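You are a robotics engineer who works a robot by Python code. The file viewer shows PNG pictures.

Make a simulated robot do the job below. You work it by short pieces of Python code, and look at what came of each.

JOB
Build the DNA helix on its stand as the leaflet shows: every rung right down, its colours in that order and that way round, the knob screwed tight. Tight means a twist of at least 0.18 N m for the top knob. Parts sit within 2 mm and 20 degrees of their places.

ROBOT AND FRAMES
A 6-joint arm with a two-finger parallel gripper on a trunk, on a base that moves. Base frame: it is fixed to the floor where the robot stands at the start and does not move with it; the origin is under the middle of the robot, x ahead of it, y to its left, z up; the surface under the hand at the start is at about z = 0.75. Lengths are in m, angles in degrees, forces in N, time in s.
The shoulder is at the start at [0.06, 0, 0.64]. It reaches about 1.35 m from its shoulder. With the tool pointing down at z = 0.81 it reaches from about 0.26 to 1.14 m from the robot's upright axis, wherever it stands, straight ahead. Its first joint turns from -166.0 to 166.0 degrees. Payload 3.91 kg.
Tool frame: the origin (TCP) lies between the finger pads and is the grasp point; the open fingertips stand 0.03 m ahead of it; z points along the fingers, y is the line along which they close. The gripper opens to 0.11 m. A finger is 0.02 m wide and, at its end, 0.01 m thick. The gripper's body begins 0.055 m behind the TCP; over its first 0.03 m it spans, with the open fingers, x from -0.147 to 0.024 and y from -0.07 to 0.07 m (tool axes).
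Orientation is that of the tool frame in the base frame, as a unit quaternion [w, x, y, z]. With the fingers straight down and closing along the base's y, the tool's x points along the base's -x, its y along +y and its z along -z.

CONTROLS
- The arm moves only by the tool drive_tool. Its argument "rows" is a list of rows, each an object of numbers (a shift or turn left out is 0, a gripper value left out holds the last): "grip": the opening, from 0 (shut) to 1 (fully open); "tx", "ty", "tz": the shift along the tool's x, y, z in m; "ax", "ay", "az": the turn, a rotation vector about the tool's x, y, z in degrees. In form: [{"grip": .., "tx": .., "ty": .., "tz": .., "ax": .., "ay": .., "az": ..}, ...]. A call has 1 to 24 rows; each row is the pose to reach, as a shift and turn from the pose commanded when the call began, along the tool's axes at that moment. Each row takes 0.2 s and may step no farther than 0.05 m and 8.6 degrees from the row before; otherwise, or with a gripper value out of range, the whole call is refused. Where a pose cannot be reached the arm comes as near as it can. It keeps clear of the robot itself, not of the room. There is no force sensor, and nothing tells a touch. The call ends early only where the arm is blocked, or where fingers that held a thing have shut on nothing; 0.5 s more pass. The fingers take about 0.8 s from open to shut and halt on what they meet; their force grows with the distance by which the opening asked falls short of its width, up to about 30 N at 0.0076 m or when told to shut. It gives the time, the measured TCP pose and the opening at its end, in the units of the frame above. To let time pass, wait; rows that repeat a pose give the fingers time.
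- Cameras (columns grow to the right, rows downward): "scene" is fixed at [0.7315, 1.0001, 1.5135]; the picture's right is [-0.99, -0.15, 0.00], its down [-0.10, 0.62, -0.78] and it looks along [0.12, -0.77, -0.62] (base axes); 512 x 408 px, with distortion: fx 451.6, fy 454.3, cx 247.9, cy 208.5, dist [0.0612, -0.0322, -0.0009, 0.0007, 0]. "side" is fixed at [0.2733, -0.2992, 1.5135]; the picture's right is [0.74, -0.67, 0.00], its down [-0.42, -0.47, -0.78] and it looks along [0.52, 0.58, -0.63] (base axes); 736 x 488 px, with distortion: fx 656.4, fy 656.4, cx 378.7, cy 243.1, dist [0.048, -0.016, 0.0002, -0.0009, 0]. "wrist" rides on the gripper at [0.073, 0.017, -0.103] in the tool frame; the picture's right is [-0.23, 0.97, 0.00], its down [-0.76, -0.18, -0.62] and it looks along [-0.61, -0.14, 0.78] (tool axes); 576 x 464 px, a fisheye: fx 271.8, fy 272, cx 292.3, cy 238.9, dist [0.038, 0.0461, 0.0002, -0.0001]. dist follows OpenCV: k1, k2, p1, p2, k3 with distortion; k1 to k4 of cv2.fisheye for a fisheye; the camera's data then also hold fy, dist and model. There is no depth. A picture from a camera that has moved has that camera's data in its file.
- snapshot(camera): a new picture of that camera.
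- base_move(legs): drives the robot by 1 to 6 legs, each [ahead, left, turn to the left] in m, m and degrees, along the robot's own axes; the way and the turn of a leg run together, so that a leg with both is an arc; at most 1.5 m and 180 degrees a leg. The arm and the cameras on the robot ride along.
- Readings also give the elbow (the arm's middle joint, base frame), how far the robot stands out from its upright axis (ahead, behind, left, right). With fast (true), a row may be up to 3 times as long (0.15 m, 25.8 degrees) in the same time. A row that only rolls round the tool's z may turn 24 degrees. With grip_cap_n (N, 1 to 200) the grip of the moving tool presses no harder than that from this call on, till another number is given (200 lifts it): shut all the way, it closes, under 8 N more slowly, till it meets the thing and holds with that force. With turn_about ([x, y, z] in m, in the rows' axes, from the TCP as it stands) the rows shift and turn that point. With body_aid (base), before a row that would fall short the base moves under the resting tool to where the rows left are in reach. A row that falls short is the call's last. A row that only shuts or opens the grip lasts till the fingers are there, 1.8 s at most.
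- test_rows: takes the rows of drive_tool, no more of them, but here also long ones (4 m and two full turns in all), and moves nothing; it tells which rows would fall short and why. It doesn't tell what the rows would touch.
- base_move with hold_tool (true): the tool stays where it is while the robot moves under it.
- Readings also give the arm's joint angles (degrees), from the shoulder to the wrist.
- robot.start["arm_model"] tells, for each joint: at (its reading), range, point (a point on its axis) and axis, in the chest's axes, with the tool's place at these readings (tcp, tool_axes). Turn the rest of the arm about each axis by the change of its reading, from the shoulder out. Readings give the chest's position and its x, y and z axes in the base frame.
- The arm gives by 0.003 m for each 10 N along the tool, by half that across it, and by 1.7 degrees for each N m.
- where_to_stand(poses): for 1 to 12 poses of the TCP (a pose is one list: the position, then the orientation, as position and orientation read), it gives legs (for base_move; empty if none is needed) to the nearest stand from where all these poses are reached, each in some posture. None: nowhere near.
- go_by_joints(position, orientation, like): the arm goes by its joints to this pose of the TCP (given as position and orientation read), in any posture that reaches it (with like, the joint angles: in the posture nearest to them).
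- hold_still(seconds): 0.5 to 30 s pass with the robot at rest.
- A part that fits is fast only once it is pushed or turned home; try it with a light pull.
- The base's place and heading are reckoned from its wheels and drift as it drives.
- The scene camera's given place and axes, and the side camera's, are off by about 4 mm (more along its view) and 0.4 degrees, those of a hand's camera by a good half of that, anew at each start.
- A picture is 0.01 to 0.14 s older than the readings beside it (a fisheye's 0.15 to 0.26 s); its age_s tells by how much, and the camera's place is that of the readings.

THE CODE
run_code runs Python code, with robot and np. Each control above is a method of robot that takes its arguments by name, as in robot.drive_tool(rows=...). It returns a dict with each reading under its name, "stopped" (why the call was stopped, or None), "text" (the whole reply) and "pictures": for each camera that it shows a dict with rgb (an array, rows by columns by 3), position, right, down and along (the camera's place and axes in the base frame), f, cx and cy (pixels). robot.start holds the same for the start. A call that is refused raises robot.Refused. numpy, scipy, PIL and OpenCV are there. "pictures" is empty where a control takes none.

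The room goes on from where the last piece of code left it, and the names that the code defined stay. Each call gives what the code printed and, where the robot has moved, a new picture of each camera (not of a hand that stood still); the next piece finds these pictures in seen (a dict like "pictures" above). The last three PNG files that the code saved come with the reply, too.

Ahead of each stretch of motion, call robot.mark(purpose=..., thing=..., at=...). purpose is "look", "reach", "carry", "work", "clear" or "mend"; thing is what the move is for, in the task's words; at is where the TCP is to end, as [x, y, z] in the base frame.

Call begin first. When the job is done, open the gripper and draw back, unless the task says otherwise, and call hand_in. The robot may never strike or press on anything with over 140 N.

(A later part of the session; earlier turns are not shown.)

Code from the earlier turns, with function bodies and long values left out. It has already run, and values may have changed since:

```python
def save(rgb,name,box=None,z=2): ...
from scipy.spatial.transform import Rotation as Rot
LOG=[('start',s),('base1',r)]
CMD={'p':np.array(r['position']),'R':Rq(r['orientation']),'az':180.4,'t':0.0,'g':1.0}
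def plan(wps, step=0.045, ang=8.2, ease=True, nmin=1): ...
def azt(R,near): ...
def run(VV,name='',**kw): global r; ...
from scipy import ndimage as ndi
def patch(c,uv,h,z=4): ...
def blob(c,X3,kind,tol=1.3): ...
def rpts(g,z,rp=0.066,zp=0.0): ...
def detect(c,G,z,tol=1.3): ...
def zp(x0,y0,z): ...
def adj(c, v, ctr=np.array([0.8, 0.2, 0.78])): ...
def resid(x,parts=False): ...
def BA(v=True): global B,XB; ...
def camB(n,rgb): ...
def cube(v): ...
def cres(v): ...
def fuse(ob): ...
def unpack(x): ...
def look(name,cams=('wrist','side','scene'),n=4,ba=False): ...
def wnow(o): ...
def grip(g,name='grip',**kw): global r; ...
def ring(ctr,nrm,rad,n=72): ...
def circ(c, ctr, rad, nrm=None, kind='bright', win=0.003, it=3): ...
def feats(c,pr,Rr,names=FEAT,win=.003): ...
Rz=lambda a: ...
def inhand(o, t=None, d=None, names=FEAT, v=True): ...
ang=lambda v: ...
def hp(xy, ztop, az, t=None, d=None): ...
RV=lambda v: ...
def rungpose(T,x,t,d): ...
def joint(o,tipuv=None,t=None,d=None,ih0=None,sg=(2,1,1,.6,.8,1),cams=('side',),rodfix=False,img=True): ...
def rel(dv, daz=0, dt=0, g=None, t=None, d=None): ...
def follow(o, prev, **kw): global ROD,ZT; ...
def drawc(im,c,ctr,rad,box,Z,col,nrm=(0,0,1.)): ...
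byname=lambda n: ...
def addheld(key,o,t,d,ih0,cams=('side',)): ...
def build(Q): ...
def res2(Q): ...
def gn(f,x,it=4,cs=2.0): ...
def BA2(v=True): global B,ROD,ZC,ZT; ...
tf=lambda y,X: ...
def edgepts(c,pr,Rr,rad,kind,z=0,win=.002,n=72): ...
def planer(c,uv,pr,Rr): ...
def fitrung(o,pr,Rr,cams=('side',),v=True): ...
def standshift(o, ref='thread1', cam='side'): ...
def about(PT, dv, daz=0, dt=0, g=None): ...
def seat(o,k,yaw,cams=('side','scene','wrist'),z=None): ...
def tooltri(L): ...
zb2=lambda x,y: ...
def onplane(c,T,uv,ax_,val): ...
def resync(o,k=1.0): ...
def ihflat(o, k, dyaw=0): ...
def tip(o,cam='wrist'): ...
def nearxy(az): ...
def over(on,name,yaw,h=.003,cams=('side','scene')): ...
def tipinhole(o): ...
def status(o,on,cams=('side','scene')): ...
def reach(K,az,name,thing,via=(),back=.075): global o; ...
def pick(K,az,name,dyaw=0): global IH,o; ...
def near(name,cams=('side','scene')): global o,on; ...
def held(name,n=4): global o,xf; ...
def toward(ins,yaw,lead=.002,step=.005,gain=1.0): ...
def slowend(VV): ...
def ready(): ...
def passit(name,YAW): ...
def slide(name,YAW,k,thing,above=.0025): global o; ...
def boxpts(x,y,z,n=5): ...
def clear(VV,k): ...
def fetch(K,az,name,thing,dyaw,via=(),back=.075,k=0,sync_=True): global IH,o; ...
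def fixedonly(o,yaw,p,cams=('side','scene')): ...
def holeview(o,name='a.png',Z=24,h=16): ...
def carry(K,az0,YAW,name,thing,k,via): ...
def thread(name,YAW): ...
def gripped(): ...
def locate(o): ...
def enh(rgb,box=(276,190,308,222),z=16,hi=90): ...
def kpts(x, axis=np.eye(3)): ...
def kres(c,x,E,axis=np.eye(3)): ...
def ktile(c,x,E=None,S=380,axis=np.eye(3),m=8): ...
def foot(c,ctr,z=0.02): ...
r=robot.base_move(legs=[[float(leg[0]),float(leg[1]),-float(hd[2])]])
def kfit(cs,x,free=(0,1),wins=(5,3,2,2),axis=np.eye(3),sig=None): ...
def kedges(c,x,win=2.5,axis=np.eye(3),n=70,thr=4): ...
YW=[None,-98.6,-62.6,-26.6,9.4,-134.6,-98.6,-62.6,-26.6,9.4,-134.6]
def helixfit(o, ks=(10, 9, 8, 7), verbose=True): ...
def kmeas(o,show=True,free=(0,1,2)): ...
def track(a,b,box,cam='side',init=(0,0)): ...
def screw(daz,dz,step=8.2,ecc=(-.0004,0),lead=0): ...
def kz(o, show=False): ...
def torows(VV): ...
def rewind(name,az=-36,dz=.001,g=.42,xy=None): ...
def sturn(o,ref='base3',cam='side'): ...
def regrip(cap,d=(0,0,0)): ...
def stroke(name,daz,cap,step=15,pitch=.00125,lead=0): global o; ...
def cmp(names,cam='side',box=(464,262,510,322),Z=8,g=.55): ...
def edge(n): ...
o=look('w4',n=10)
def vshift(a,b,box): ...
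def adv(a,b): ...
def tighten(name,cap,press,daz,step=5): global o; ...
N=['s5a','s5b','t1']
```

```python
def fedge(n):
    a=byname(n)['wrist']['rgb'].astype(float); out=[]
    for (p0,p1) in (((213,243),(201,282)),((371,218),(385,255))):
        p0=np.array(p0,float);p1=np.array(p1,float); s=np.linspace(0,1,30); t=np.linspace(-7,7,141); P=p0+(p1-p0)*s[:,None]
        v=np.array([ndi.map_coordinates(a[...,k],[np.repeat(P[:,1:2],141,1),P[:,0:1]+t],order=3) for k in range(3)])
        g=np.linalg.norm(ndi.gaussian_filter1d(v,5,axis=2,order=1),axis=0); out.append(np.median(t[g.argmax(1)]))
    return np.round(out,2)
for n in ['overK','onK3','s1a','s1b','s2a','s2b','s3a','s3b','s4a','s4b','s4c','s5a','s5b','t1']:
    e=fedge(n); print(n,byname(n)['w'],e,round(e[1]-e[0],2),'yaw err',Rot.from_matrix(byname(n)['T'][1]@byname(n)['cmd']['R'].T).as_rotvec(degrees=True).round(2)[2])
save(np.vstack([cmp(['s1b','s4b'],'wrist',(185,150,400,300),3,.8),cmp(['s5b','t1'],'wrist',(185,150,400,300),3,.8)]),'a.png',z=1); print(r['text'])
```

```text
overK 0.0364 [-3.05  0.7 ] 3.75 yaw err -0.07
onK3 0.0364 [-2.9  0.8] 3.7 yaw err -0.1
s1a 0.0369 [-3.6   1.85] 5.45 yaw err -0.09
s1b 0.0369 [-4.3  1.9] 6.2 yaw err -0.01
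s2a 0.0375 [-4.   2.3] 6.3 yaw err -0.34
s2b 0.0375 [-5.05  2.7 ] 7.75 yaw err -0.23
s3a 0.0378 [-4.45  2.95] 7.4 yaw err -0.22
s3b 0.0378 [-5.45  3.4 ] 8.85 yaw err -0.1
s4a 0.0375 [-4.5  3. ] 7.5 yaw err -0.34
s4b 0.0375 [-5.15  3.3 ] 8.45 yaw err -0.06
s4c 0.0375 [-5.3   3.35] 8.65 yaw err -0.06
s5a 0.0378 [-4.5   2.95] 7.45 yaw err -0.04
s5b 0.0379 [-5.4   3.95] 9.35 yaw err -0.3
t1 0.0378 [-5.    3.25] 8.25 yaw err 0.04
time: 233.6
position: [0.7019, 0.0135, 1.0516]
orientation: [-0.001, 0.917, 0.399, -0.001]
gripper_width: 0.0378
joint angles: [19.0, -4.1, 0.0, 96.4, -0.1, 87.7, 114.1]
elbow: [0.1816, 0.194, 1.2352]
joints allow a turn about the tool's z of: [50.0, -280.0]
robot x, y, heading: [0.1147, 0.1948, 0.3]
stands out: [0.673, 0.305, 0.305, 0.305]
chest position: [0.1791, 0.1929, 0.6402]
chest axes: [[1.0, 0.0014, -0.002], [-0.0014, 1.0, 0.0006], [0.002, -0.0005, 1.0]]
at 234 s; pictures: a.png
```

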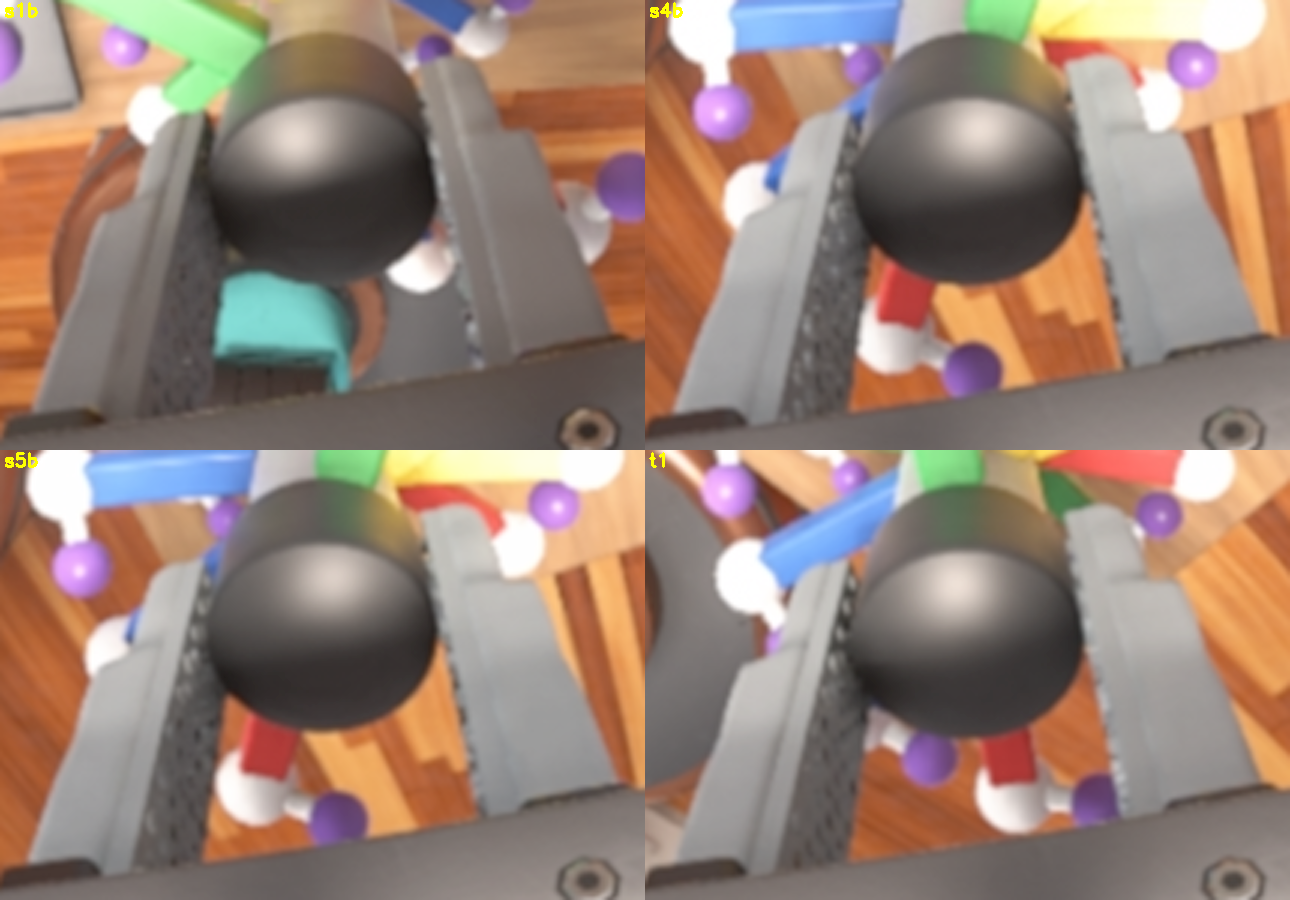

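```python
tighten('t2',20,.0005,-14,step=4); e=fedge('t2'); print(e,e[1]-e[0])
save(np.vstack([cmp(['s5b','t1'],'wrist',(185,150,400,300),3,.8),cmp(['t2','t2'],'wrist',(185,150,400,300),3,.8)]),'a.png',z=1)
```

```text
t2 t 235.2 pos [0.7015, 0.0131, 1.0512] err mm [-2.  -0.3 -0. ] deg [0.22 0.07 0.35] w 0.0373 q [19.1, -4.1, 0.0, 96.4, 0.1, 87.8, 127.6]
t2 fused [0.7017 0.0139 1.0511] err [-1.8  0.5 -0.2] [0.24 0.17 0.39]
 knob z by top edge 1016.21 (23), bottom edge 1017.82 (11)
 stand shift [-0.19  0.36] turn -0.07 cc 0.934
rung 10 {'side': ['pf'], 'scene': ['pf', 'pn']} xy [704.   12.6] top 1020.9 +-0.3 less k*24: 780.9 yaw -135.2 rms 0.8
[-4.95  2.9 ] 7.85
at 235 s; pictures: scene, wrist, side, a.png
```

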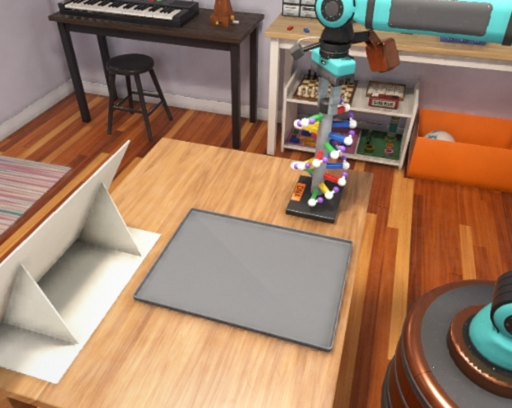

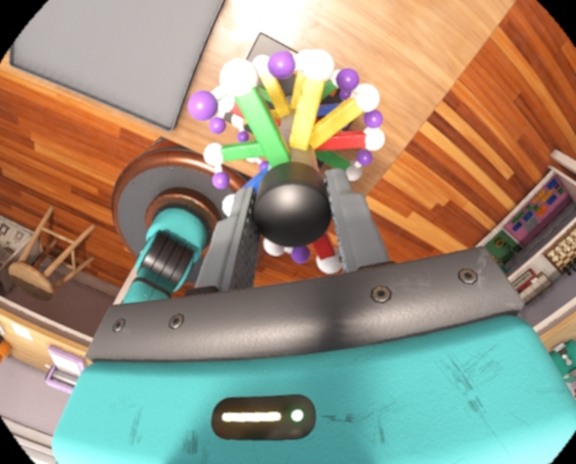

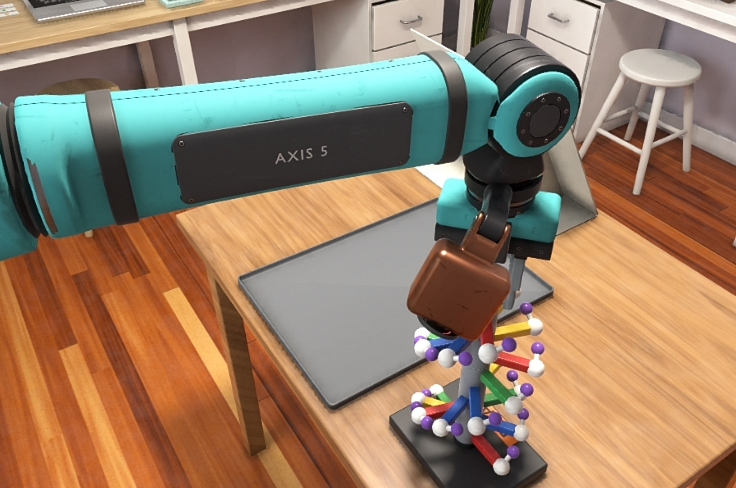

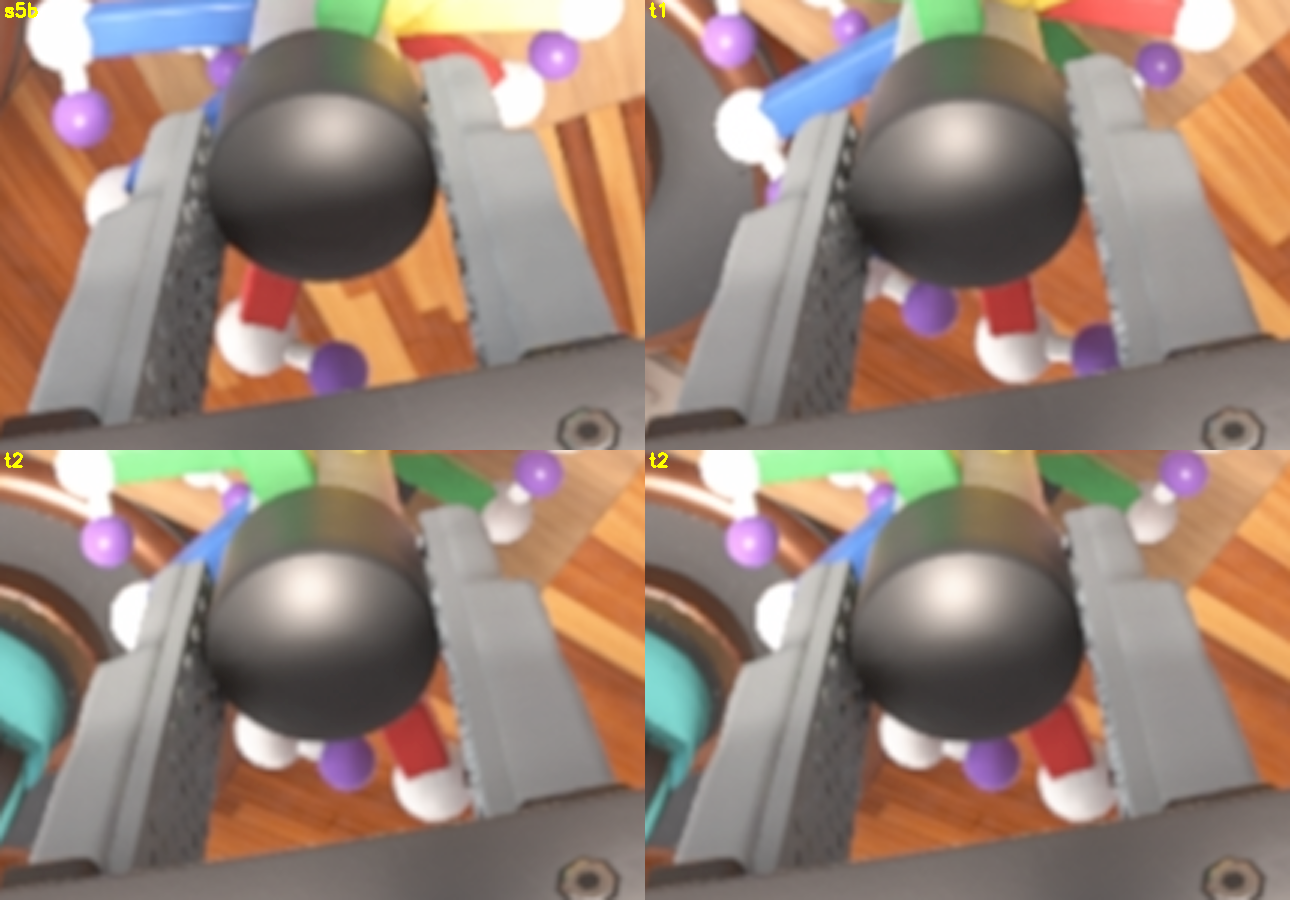

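```python
tighten('t3',24,0,-8,step=4); e=fedge('t3'); print(e,e[1]-e[0])
```

```text
t3 t 236.4 pos [0.7016, 0.0131, 1.0512] err mm [-1.9 -0.3 -0. ] deg [0.15 0.39 0.77] w 0.0368 q [19.1, -4.1, 0.0, 96.4, 0.1, 87.8, 135.2]
t3 fused [0.7024 0.014  1.0515] err [-1.1  0.6  0.2] [0.11 0.35 0.8 ]
 knob z by top edge 1015.58 (12), bottom edge 0.00 (0)
 stand shift [-0.18  0.37] turn -0.07 cc 0.935
rung 10 {'side': ['pf'], 'scene': ['pf', 'pn']} xy [703.8  12.5] top 1021.2 +-0.3 less k*24: 781.2 yaw -135.4 rms 1.2
[-4.6  2.3] 6.8999999999999995
at 236 s; pictures: scene, wrist, side
```

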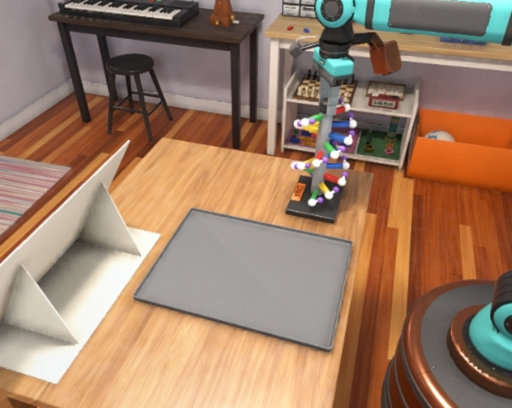

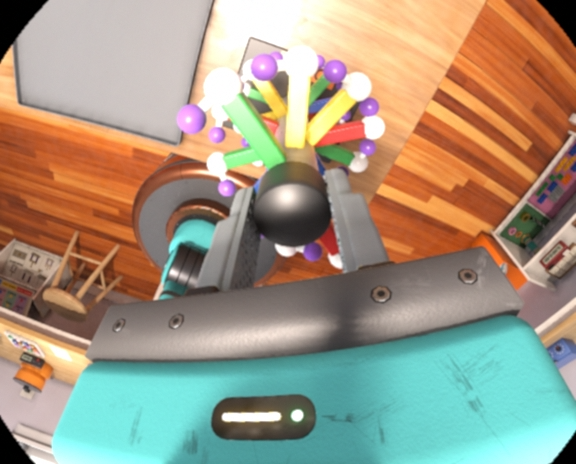

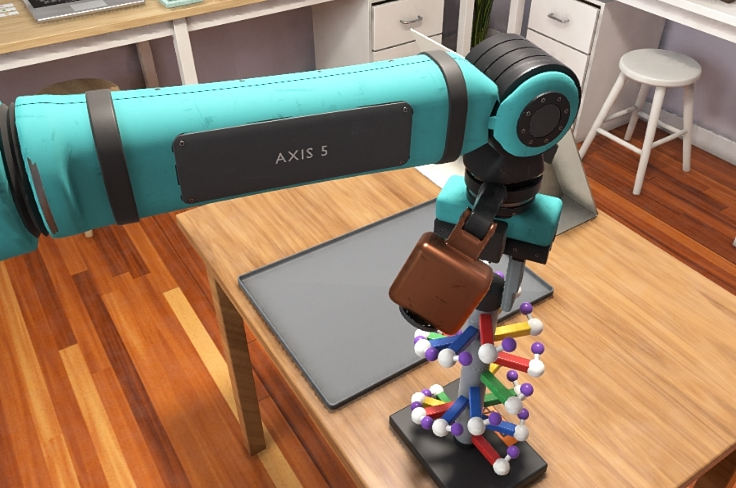

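```python
p=CMD['p'].copy(); az=CMD['az']; end=np.array([.62,.17,1.17])
robot.mark(purpose="clear",thing="knob",at=list(end))
grip(.55,grip_cap_n=200); o=look('relK',n=4)
V=plan([(p+[0,0,.05],az,0,.7),(p+[-.02,.04,.1],az,0,.9),(end,az,0,1.)],step=.04)
run(V,'away'); o=look('away',n=16); kz(o); sturn(o); standshift(o,'pre2')
for k in range(1,11):
    try: seat(o,k,YW[k],('side','scene'))
    except Exception as e: print(k,e)
save(o['side']['rgb'],'a.png',(380,240,580,488),4); save(o['scene']['rgb'],'b.png',(270,85,380,230),7)
print([n for n,_ in LOG[:5]])
```

```text
grip 0.0602 None
relK fused [0.7032 0.0131 1.0493] err [-0.3 -0.3 -1.9] [ 0.19  0.34 -0.15]
away t 239.2 pos [0.6182, 0.1725, 1.1701] err mm [-1.8  2.5  0.1] deg [0.04 0.36 0.07] w 0.1092 q [2.9, -13.1, 0.0, 92.2, 0.0, 101.0, 152.1]
away fused [0.6186 0.1722 1.1702] err [-1.4  2.2  0.2] [0.05 0.36 0.08]
 knob z by top edge 1019.81 (44), bottom edge 1020.61 (43)
 stand shift [-0.07  0.4 ] turn -0.05 cc 0.962
stand shift mm [-0.51 -0.54] turn -0.75
rung 1 {'side': ['pf'], 'scene': ['pn']} xy [704.2  13. ] top 805.6 +-0.7 less k*24: 781.6 yaw -99.4 rms 0.5
rung 2 {'side': ['pf'], 'scene': ['pn']} xy [703.8  12.5] top 829.2 +-1.1 less k*24: 781.2 yaw -62.8 rms 0.3
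rung 3 {'side': ['pf', 'pn'], 'scene': ['pf', 'pn']} xy [703.8  12.8] top 853.0 +-0.4 less k*24: 781.0 yaw -26.7 rms 1.3
rung 4 {'side': ['pn'], 'scene': ['pf', 'pn']} xy [704.4  12.5] top 876.6 +-0.4 less k*24: 780.6 yaw 8.6 rms 0.5
rung 5 {'side': ['pf', 'pn'], 'scene': ['pf', 'pn']} xy [704.   13.2] top 901.2 +-0.4 less k*24: 781.2 yaw -135.3 rms 1.6
rung 6 {'side': ['pf'], 'scene': ['pn']} xy [703.9  12.5] top 925.4 +-0.6 less k*24: 781.4 yaw -99.7 rms 0.1
rung 7 {'side': ['pf'], 'scene': ['pn']} xy [703.8  12.6] top 949.5 +-0.9 less k*24: 781.5 yaw -63.1 rms 0.3
rung 8 {'side': ['pf', 'pn'], 'scene': ['pf', 'pn']} xy [703.3  12.2] top 973.9 +-0.3 less k*24: 781.9 yaw -27.5 rms 1.2
rung 9 {'side': ['pn'], 'scene': ['pf', 'pn']} xy [704.3  12.3] top 997.0 +-0.4 less k*24: 781.0 yaw 8.4 rms 0.7
rung 10 {'side': ['pf', 'pn'], 'scene': ['pf', 'pn']} xy [704.2  12.7] top 1020.9 +-0.3 less k*24: 780.9 yaw -135.2 rms 0.5
['start', 'base1', 'leaf', 'leaf2', 'base2']
at 239 s; pictures: scene, wrist, side, a.png, b.png
```

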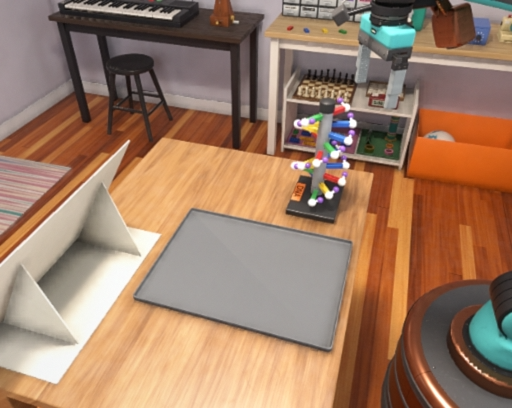

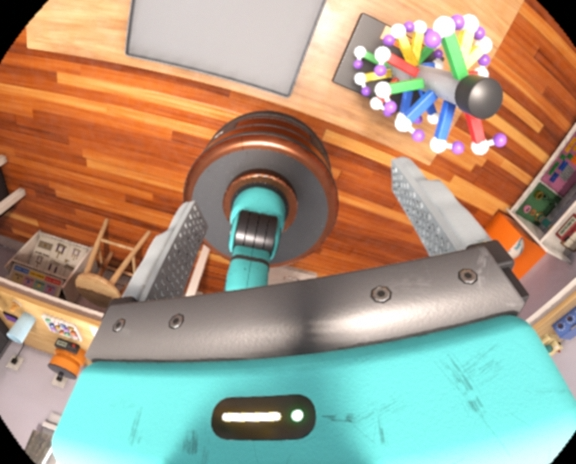

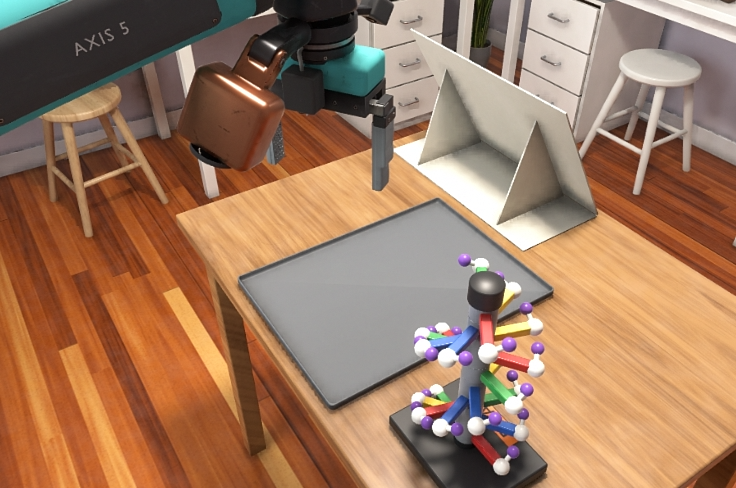

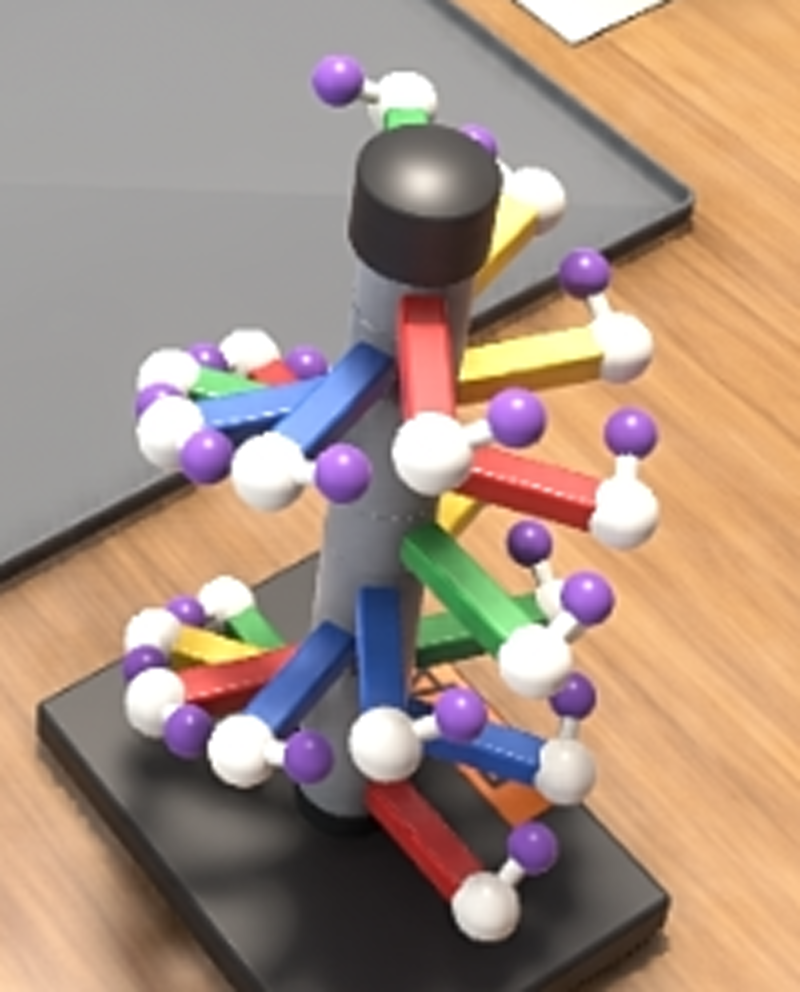

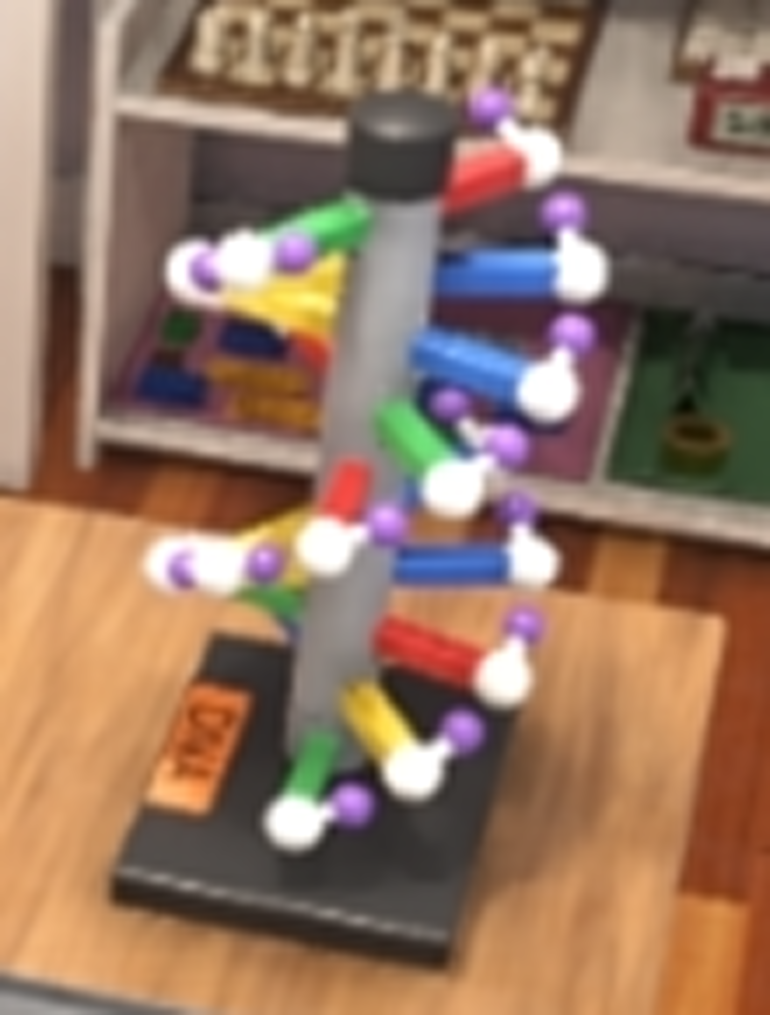

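```python
L=dict(LOG[:5])['leaf2']['pictures']['wrist']['rgb']; save(L,'a.png',z=3)
```

```text
Traceback (most recent call last):
  File "code123", line 1, in <module>
    L=dict(LOG[:5])['leaf2']['pictures']['wrist']['rgb']; save(L,'a.png',z=3)
      ~~~~~~~~~~~~~~~~~~~~~~~~~~~~~~~~~~^^^^^^^^^
KeyError: 'wrist'
at 239 s; pictures: none, as the robot has not moved
```

```python
c=[(k,v) for k,v in list(globals().items()) if isinstance(v,dict) and 'rgb' in v and v.get('model')=='fisheye' and v['position'][0]>1.15]
print([(k,np.round(v['position'],3)) for k,v in c],[(n,list(x['pictures'])) for n,x in LOG[:5]])
if c: save(c[-1][1]['rgb'],'a.png',z=3)
```

```text
[('WL', array([1.269, 0.348, 1.169])), ('WL2', array([1.243, 0.355, 1.203]))] [('start', ['scene', 'wrist', 'side']), ('base1', []), ('leaf', []), ('leaf2', []), ('base2', [])]
at 239 s; pictures: a.png
```

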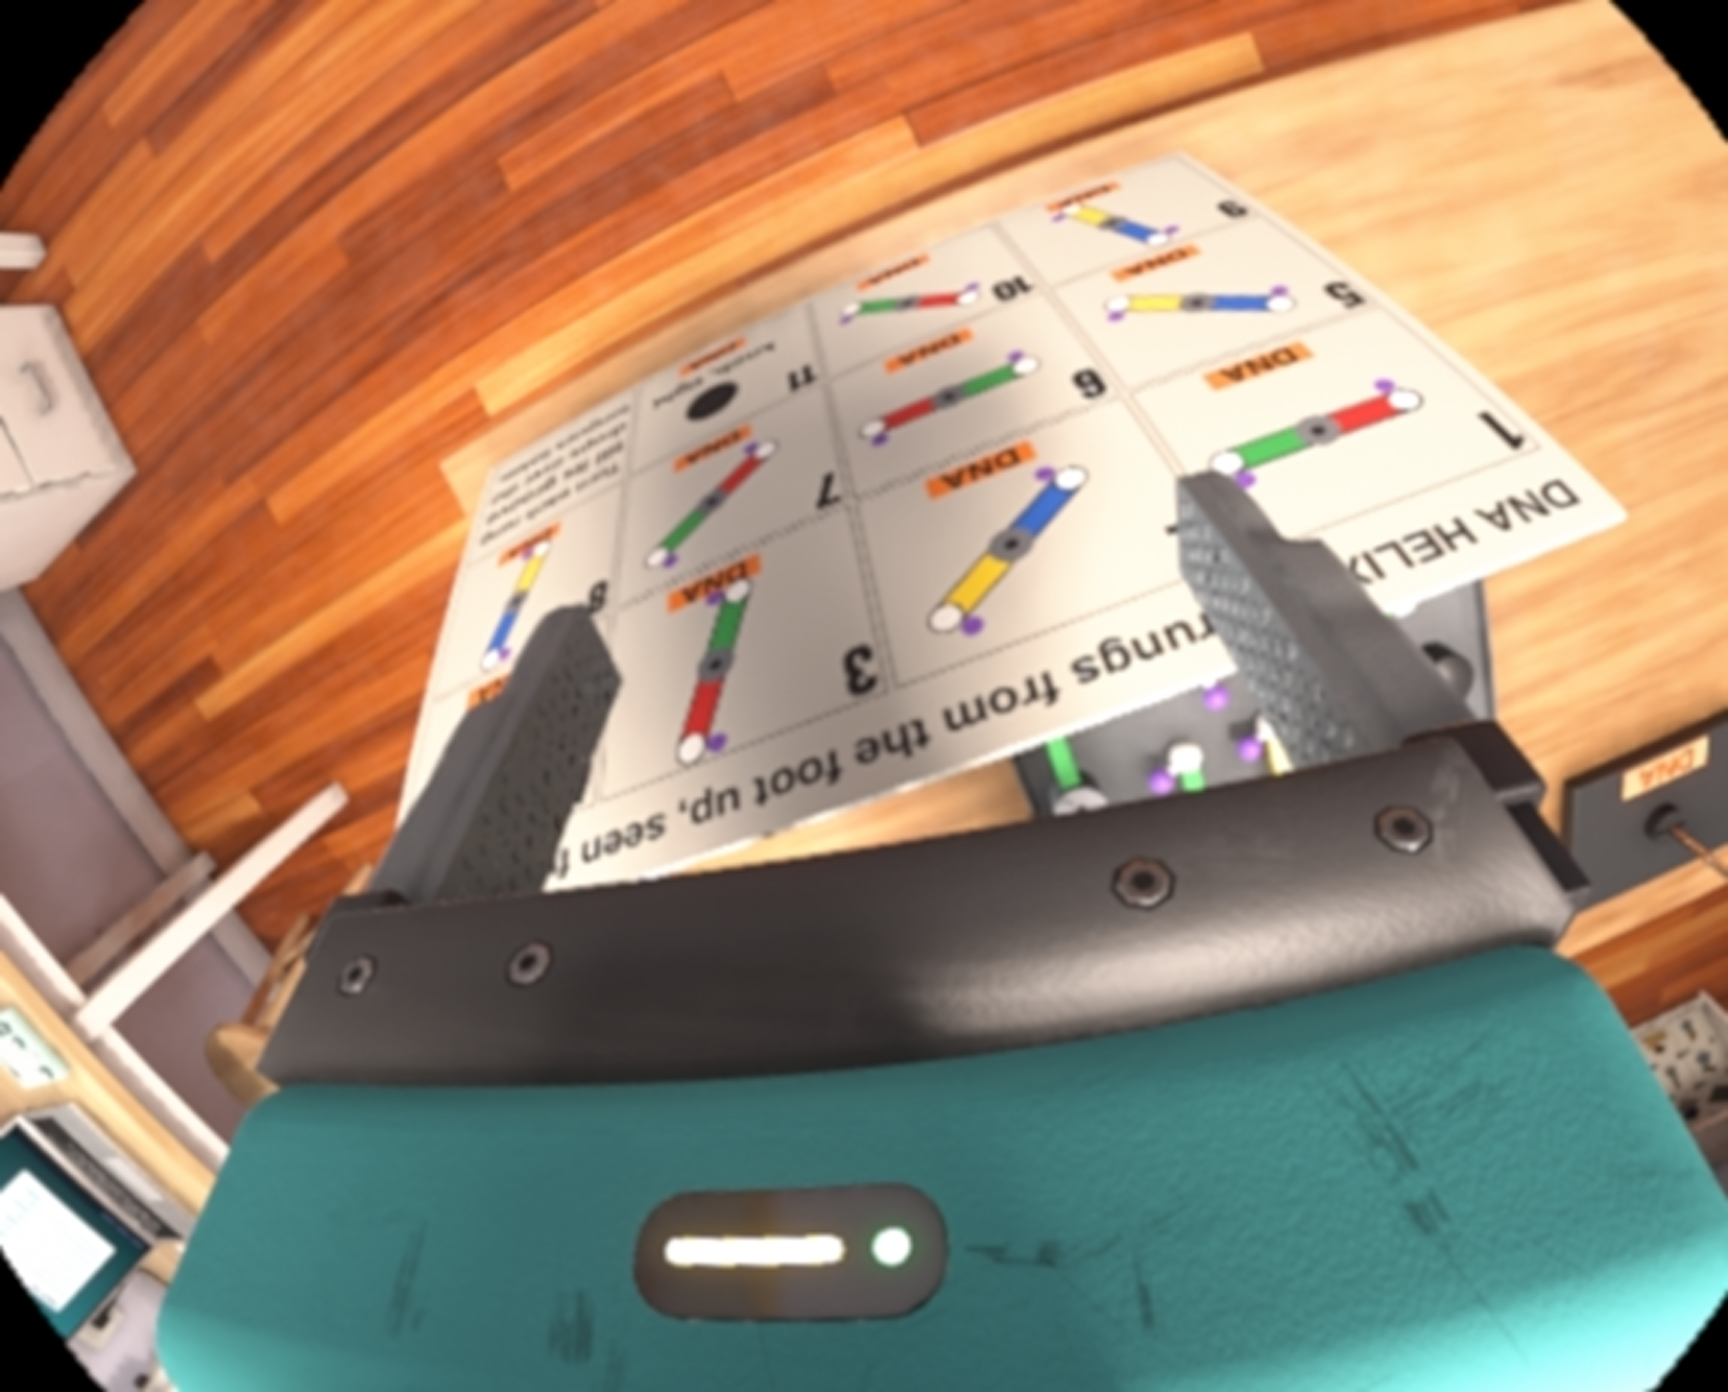

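Request:
hand_in()

```text
Handed in.
```

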